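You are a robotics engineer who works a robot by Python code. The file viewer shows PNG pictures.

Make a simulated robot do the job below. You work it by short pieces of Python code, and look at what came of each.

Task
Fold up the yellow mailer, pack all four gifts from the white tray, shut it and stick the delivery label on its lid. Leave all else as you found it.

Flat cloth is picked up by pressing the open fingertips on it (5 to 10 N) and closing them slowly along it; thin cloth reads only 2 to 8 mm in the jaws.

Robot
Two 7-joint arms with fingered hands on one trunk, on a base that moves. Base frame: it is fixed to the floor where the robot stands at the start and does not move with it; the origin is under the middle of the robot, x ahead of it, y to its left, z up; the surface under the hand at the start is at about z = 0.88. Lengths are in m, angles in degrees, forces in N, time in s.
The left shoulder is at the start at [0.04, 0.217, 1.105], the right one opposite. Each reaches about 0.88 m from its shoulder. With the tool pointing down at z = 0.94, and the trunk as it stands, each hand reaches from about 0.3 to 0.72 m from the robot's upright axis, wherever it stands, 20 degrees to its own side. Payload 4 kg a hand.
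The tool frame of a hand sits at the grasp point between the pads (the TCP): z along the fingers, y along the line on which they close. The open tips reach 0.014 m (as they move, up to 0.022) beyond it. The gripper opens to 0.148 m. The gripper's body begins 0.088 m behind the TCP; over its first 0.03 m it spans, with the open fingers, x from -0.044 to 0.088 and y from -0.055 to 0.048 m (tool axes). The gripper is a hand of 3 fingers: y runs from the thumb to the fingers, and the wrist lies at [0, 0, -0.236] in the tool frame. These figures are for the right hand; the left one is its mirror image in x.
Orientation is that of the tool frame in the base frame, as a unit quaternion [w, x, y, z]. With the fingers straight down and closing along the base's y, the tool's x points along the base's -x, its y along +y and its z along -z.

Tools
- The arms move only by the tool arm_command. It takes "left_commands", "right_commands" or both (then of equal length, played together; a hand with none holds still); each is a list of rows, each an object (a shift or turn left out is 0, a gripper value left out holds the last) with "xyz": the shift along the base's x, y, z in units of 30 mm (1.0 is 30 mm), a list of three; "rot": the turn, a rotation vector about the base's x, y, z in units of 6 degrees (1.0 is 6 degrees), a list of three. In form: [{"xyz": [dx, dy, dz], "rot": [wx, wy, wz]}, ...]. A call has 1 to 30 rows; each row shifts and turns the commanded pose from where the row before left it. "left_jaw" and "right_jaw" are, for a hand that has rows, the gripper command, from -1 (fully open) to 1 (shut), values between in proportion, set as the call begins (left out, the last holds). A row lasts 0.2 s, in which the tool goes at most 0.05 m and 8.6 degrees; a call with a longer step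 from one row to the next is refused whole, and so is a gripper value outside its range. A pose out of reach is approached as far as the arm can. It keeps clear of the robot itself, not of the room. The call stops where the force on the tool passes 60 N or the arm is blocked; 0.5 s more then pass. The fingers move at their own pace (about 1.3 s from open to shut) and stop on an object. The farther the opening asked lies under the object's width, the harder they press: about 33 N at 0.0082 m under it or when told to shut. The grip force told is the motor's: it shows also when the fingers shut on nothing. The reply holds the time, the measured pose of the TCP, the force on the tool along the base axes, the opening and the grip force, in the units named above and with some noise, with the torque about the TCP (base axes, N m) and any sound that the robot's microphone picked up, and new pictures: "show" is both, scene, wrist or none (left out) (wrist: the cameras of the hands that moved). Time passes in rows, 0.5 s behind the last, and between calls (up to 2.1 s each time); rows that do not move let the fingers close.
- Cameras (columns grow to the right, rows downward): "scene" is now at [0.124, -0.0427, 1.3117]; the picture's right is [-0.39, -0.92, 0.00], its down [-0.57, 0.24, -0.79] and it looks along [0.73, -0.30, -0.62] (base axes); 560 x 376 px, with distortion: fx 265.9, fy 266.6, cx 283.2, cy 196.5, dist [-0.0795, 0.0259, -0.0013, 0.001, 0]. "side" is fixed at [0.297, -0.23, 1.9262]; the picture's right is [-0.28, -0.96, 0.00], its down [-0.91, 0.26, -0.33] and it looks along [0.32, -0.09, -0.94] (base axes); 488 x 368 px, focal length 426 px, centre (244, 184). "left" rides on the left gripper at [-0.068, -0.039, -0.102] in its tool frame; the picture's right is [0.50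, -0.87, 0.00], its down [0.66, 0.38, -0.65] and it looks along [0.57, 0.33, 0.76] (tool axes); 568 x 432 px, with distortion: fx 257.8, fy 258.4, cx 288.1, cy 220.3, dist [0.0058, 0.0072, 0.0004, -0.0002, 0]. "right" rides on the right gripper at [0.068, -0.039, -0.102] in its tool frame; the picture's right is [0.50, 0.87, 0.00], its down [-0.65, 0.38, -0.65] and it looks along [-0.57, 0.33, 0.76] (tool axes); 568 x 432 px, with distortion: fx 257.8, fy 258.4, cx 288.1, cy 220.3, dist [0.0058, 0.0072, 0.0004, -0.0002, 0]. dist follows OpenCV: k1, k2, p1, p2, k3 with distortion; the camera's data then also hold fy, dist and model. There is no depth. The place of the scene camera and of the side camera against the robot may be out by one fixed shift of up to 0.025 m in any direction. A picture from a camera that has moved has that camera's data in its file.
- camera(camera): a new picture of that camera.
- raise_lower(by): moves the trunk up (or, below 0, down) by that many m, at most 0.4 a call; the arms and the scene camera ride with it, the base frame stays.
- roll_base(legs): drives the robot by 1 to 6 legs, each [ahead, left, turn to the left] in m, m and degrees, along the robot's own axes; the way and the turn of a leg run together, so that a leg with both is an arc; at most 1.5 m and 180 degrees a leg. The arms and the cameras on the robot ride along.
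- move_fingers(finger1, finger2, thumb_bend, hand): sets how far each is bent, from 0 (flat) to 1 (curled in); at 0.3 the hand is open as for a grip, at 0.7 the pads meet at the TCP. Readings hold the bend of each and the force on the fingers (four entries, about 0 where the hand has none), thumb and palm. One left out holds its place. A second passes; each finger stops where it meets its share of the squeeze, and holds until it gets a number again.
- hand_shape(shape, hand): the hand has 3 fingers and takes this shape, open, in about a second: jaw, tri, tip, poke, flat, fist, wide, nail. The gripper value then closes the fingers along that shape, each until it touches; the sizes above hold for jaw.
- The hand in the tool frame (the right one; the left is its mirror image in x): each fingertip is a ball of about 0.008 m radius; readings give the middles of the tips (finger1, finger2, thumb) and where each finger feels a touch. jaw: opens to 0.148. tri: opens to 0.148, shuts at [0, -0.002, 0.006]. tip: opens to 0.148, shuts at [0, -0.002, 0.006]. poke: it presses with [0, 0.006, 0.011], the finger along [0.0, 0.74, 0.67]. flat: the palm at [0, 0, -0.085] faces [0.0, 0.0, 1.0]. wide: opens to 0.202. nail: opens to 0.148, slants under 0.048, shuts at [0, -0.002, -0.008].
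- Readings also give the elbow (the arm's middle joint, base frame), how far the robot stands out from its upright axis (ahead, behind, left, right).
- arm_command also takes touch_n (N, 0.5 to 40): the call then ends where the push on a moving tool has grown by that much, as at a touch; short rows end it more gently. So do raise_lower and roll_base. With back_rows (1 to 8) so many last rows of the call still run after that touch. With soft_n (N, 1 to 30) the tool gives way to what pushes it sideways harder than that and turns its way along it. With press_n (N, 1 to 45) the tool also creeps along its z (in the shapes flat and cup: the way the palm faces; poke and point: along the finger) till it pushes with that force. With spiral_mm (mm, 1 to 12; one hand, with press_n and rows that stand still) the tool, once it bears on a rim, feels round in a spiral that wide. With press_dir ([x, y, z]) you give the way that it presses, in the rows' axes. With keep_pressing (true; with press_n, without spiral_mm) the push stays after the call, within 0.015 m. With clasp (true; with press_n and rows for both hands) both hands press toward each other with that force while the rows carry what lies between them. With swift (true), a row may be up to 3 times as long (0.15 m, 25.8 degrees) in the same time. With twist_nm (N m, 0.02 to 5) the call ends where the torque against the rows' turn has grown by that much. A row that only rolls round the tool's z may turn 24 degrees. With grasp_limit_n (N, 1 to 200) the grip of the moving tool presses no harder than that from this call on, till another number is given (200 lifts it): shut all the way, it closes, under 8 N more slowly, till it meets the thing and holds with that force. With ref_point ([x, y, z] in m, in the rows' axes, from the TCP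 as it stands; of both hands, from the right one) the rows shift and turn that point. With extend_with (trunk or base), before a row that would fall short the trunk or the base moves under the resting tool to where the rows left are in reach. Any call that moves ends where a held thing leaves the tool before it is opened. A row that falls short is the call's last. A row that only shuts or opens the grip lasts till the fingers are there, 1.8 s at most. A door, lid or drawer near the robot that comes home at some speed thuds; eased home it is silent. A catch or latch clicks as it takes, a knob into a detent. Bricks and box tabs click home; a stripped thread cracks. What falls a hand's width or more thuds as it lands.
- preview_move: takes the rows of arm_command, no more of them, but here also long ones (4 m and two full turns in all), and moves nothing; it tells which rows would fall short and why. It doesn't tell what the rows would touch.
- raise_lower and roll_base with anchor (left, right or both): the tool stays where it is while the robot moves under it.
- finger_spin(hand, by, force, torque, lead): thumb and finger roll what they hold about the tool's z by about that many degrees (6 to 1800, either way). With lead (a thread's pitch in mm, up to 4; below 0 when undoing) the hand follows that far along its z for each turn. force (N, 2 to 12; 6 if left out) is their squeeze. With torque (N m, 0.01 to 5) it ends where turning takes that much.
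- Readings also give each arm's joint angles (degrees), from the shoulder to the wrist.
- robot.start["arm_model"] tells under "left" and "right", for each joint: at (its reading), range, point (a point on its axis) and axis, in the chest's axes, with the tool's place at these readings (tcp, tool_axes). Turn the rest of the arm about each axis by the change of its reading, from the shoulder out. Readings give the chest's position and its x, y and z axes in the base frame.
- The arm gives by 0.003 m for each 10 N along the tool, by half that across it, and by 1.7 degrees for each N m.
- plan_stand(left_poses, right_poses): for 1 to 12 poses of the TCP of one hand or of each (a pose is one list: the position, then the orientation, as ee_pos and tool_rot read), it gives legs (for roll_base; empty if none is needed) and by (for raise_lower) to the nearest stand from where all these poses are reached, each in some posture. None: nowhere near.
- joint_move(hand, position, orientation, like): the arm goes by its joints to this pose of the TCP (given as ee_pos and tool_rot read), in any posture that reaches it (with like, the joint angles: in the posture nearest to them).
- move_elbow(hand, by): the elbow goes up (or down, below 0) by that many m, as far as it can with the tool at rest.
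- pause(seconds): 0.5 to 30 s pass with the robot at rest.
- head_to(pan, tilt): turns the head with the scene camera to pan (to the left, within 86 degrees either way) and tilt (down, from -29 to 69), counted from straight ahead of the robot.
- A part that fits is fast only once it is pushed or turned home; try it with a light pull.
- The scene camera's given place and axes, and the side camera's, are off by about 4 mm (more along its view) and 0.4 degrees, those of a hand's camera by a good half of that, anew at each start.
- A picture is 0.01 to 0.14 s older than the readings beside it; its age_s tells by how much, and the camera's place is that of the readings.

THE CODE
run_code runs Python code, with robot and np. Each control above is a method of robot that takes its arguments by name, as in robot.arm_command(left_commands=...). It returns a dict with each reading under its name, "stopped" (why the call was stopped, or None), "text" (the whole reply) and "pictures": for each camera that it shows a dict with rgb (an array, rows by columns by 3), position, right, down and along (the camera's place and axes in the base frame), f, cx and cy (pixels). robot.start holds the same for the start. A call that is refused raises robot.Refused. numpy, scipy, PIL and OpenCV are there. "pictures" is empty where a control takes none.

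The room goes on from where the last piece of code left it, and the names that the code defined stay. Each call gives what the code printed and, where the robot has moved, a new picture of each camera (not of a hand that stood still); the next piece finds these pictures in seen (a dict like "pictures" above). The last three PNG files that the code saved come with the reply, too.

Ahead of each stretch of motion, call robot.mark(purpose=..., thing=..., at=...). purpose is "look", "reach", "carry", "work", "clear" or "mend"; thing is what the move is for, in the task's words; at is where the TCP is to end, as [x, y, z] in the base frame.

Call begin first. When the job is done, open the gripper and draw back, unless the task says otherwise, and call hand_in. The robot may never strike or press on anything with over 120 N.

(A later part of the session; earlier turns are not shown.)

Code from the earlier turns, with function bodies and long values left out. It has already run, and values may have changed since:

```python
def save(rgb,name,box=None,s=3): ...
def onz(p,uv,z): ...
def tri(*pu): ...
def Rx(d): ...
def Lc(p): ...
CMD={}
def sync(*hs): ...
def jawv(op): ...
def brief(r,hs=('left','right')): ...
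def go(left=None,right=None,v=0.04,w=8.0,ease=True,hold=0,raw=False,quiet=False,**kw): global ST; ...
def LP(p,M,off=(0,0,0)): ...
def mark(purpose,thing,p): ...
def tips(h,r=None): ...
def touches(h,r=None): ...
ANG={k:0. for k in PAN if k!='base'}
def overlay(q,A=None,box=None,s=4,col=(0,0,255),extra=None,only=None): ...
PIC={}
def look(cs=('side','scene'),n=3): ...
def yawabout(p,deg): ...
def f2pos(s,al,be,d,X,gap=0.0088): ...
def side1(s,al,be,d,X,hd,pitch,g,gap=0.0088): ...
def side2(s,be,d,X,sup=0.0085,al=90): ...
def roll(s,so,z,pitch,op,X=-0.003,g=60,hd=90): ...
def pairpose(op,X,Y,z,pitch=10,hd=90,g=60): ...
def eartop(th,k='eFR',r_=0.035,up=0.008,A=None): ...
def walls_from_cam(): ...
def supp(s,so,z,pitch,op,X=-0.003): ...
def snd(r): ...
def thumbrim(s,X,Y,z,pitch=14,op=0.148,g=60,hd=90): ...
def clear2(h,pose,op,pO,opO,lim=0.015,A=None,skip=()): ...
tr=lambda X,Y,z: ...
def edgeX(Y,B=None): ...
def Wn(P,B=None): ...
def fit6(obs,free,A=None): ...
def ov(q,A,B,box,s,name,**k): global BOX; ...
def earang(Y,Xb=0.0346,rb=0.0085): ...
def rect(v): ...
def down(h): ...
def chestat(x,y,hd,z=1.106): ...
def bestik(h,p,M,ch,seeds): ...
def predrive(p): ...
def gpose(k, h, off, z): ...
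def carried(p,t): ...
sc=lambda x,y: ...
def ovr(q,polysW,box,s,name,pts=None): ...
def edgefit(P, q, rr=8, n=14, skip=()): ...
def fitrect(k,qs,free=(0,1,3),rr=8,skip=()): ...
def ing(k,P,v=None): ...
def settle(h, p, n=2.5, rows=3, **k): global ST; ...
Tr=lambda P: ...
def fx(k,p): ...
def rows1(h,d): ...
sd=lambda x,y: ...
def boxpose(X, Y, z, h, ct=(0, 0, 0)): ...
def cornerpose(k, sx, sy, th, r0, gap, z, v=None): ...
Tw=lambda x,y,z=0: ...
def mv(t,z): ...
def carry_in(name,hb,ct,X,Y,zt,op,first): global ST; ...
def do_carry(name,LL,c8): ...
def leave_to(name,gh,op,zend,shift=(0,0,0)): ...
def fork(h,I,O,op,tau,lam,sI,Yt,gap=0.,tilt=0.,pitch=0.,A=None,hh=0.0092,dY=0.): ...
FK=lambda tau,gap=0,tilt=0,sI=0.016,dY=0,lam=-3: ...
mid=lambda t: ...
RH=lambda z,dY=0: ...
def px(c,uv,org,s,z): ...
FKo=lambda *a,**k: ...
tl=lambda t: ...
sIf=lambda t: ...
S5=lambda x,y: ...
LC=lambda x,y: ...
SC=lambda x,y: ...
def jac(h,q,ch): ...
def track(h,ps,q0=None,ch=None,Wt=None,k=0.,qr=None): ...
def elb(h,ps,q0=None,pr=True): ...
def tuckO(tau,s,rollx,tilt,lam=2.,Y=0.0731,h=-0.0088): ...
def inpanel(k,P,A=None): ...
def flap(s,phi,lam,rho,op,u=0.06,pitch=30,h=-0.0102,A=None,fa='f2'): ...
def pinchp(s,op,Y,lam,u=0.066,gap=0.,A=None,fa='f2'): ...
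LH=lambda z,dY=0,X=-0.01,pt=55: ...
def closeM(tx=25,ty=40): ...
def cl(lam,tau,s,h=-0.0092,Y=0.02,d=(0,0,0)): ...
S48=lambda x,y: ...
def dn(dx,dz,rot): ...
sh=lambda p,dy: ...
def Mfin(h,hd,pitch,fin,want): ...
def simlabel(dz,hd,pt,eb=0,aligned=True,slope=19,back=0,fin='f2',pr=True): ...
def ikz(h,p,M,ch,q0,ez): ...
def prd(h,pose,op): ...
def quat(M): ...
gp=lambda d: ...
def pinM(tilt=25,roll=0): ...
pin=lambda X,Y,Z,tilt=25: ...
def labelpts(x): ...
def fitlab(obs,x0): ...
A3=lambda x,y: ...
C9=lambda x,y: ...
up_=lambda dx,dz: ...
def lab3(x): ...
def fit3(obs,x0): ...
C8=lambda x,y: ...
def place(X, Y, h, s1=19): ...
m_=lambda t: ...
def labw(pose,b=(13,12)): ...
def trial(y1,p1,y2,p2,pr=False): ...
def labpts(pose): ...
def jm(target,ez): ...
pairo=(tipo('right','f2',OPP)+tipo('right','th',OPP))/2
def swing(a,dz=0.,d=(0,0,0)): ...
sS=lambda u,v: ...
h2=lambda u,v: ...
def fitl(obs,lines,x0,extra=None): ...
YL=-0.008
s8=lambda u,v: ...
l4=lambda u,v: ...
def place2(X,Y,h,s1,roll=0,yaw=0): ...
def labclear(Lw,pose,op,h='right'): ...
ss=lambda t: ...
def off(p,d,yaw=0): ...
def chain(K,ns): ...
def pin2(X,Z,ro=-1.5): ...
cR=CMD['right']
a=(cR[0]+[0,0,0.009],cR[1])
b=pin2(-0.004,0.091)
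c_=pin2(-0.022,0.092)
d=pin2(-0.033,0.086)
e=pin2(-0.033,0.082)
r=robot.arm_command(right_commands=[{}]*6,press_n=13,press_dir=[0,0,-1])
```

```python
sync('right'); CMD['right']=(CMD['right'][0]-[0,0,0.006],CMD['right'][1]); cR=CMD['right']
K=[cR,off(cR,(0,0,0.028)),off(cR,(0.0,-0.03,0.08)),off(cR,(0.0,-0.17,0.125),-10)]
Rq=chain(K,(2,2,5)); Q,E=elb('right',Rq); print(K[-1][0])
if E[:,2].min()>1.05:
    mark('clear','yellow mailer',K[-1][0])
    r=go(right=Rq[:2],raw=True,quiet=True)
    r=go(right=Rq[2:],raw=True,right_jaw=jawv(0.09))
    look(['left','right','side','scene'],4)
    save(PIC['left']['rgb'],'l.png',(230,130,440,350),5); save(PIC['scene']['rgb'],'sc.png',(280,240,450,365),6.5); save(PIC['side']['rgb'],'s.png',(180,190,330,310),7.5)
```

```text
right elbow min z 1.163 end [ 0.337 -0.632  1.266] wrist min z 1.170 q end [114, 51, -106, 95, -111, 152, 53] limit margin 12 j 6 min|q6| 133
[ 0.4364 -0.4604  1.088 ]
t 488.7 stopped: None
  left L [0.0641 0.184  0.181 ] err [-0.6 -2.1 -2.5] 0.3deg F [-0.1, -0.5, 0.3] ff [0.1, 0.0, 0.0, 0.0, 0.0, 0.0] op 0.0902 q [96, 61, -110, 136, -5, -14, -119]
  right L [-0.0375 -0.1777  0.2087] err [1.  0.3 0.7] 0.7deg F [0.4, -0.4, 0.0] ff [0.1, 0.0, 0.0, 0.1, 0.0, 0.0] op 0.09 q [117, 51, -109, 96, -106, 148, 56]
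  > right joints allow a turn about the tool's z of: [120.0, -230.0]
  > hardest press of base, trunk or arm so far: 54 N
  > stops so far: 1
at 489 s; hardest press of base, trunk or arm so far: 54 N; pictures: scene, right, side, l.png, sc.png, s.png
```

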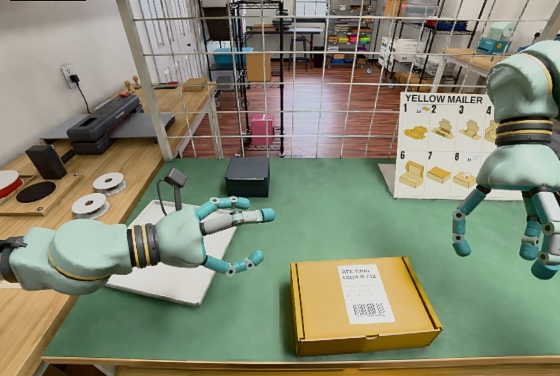

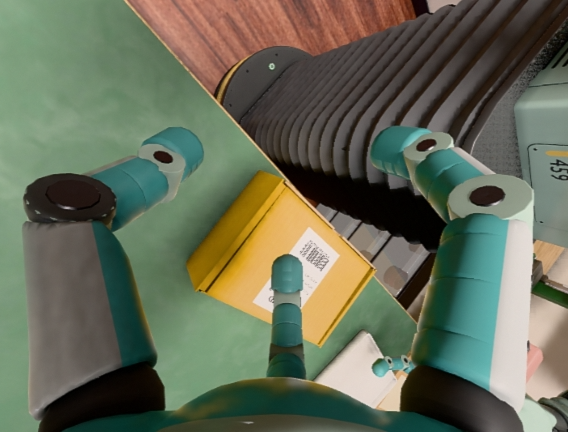

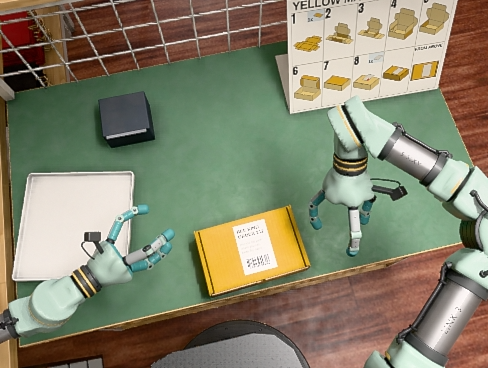

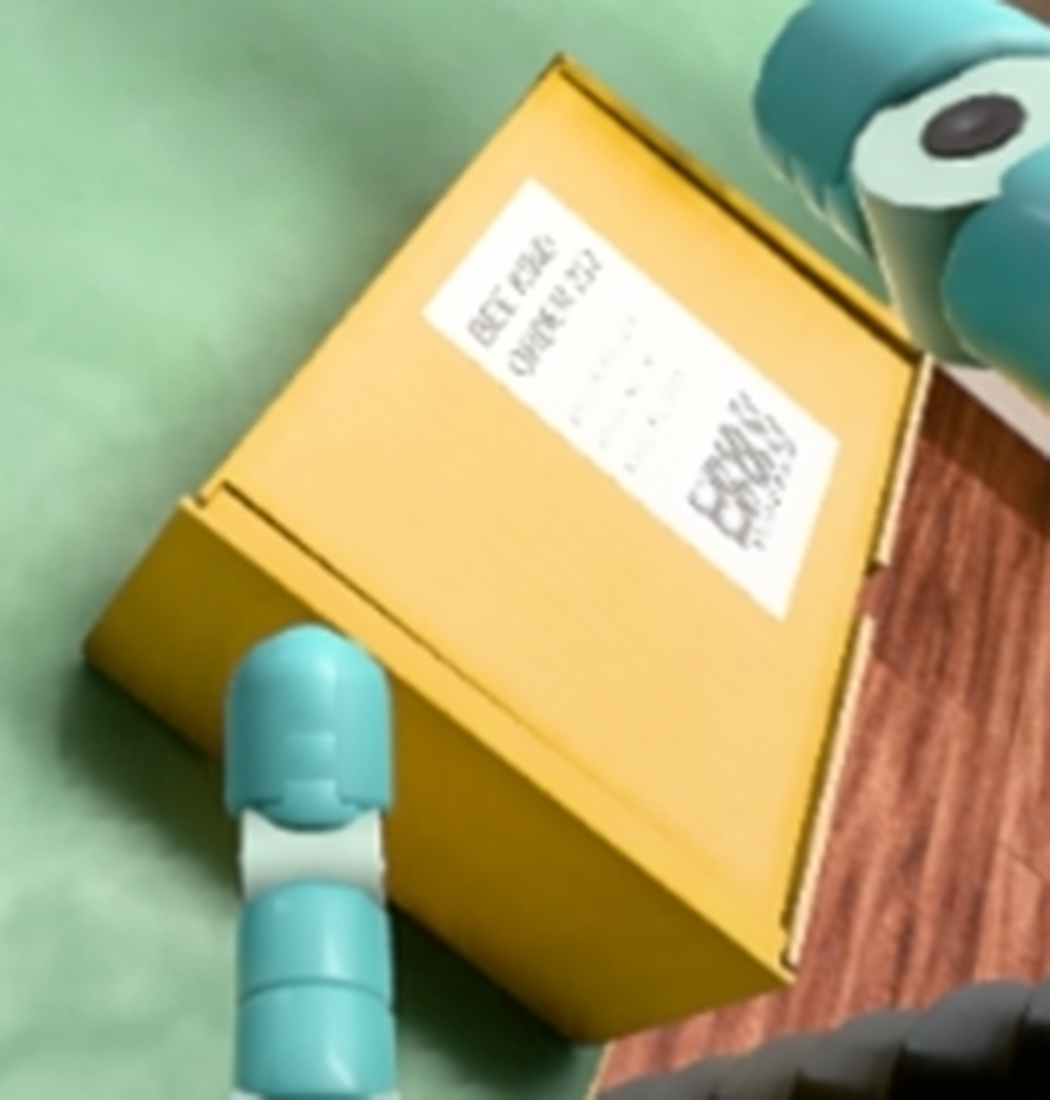

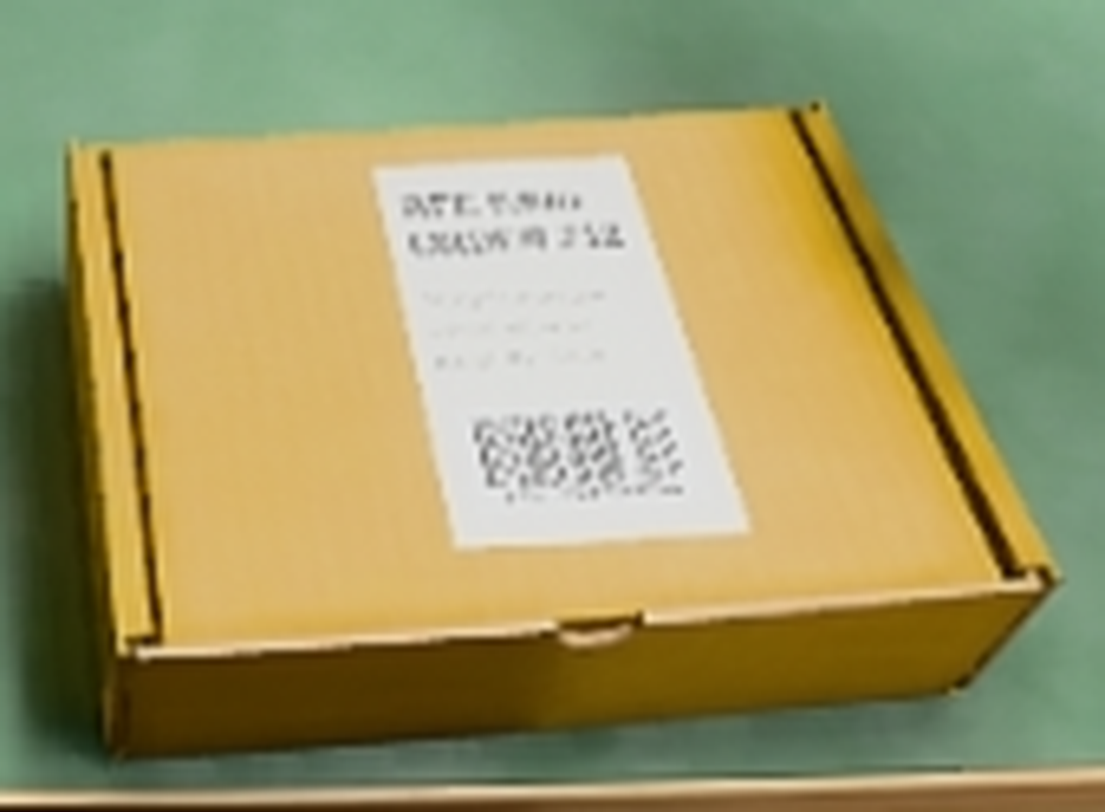

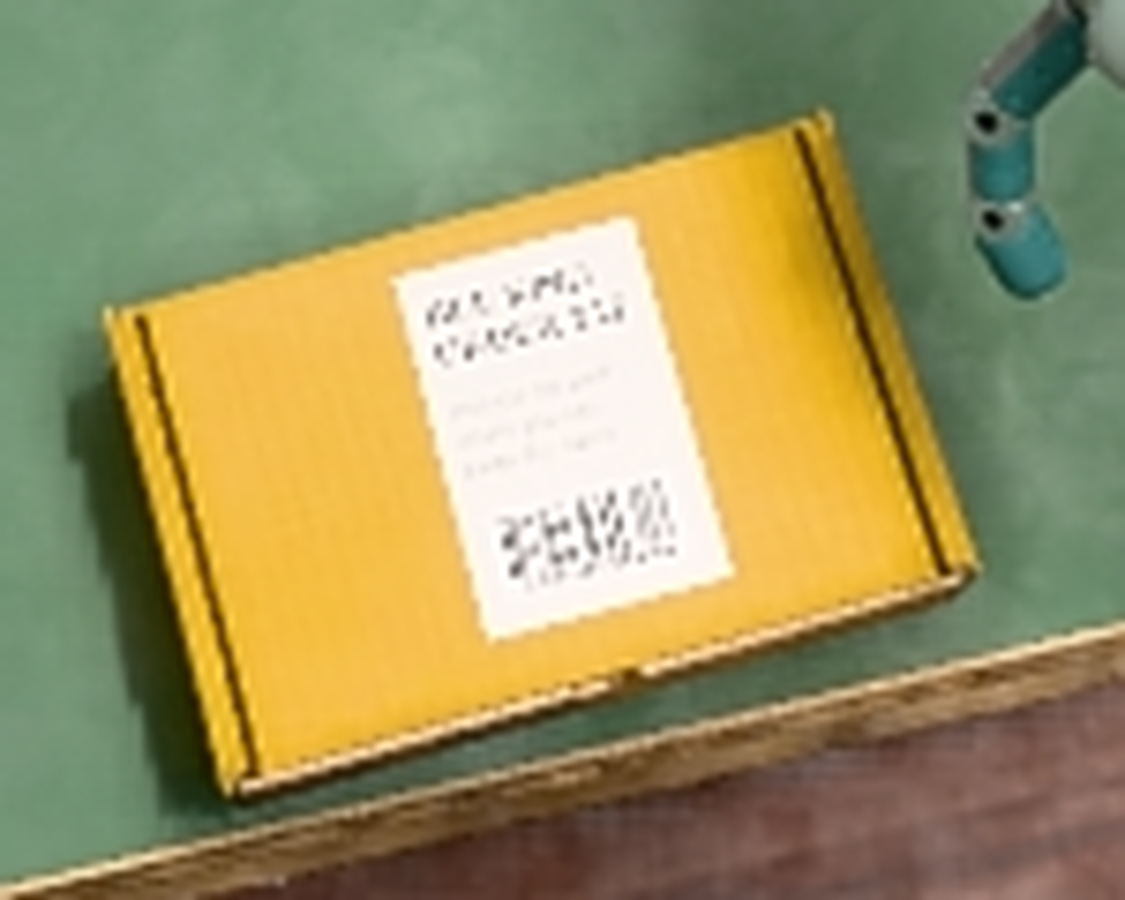

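```python
s0=np.asarray(robot.start['pictures']['side']['rgb']); s1=np.asarray(PIC['side']['rgb']).clip(0,255).astype(np.uint8)
save(np.hstack([s0,s1]),'cmp.png',None,1.6)
save(((s0.astype(float)+s1)/2),'blend.png',None,2.2)
S=lambda u,v:np.array([180+u/7.5-0.5,190+v/7.5-0.5])
print('label corners (box frame)',[Lc(onz(PIC['side'],S(*uv),0.9505)[0]).round(3).tolist() for uv in [(391,275),(634,215),(736,574),(487,643)]])
print('table edge (box frame)',[Lc(onz(PIC['side'],S(*uv),0.88)[0]).round(3).tolist() for uv in [(240,830),(950,665)]])
overlay(PIC['scene'],ANG,(280,240,450,365),6.5,only=('lid','front','outL','outR')).save('o.png')
```

```text
label corners (box frame) [[0.062, 0.029, 0.07], [0.06, -0.048, 0.07], [-0.055, -0.046, 0.07], [-0.054, 0.031, 0.07]]
table edge (box frame) [[-0.081, 0.119, -0.0], [-0.092, -0.111, -0.0]]
at 489 s; hardest press of base, trunk or arm so far: 54 N; pictures: cmp.png, blend.png, o.png
```

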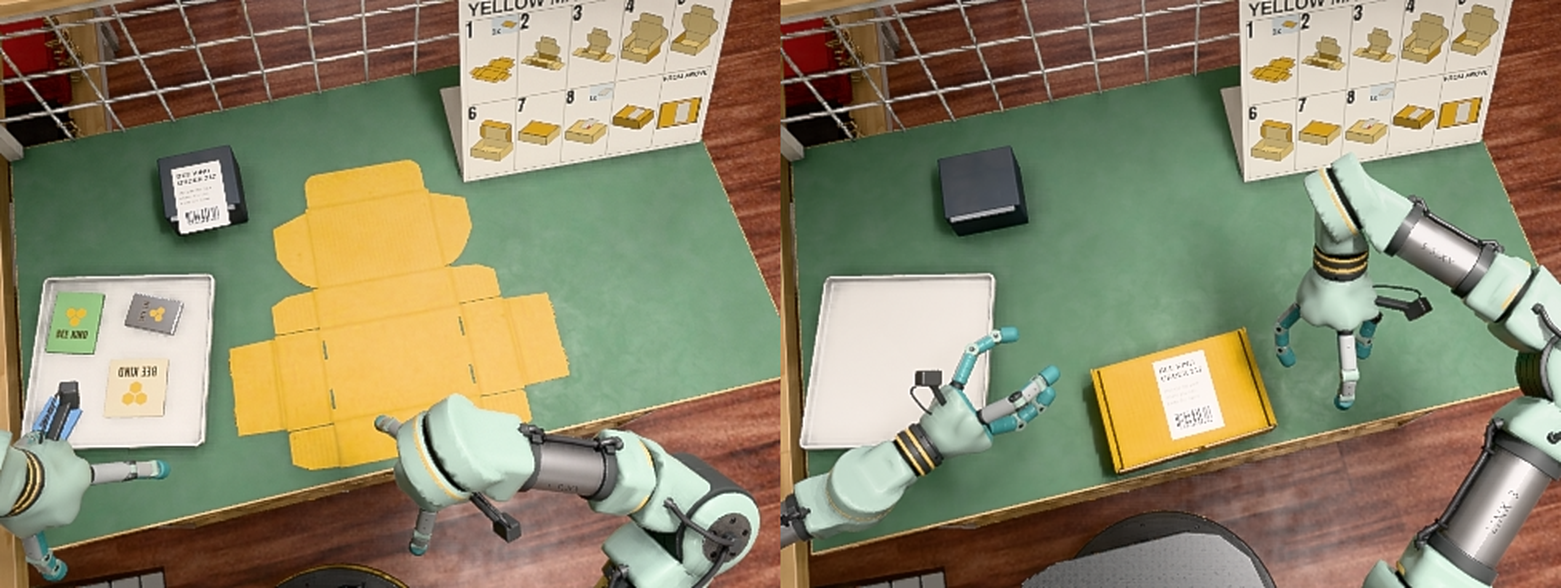

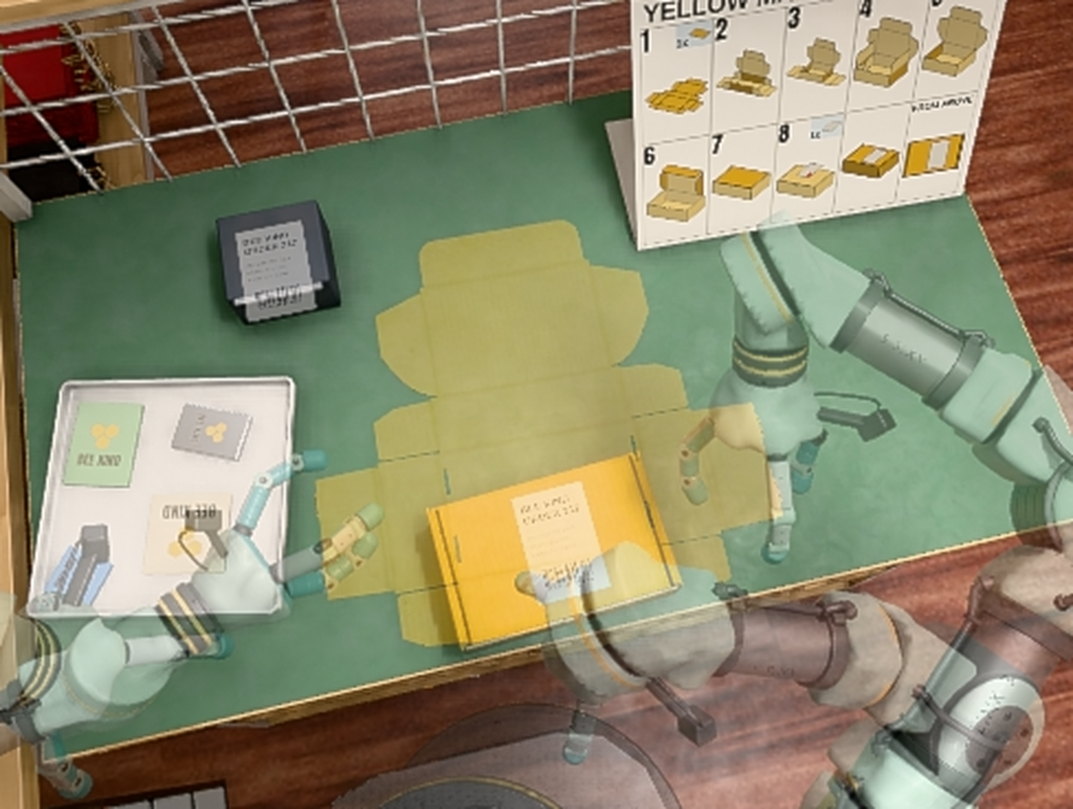

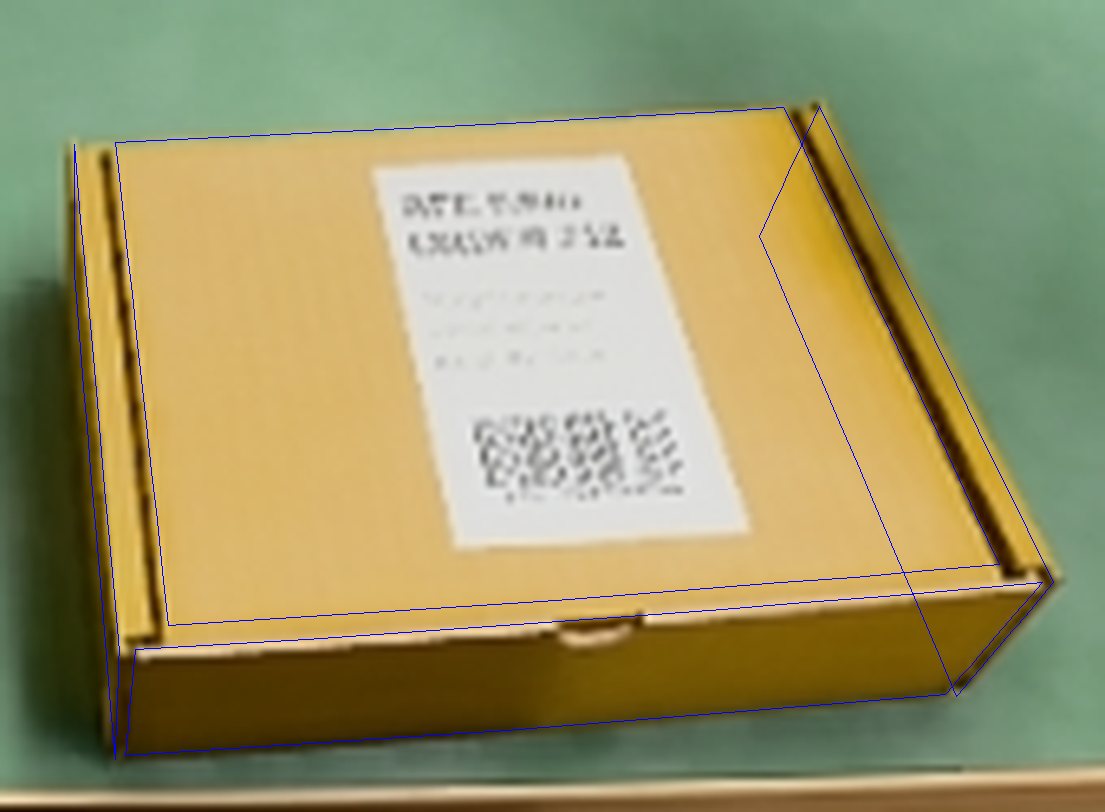

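Request:
hand_in()

```text
Handed in.
```

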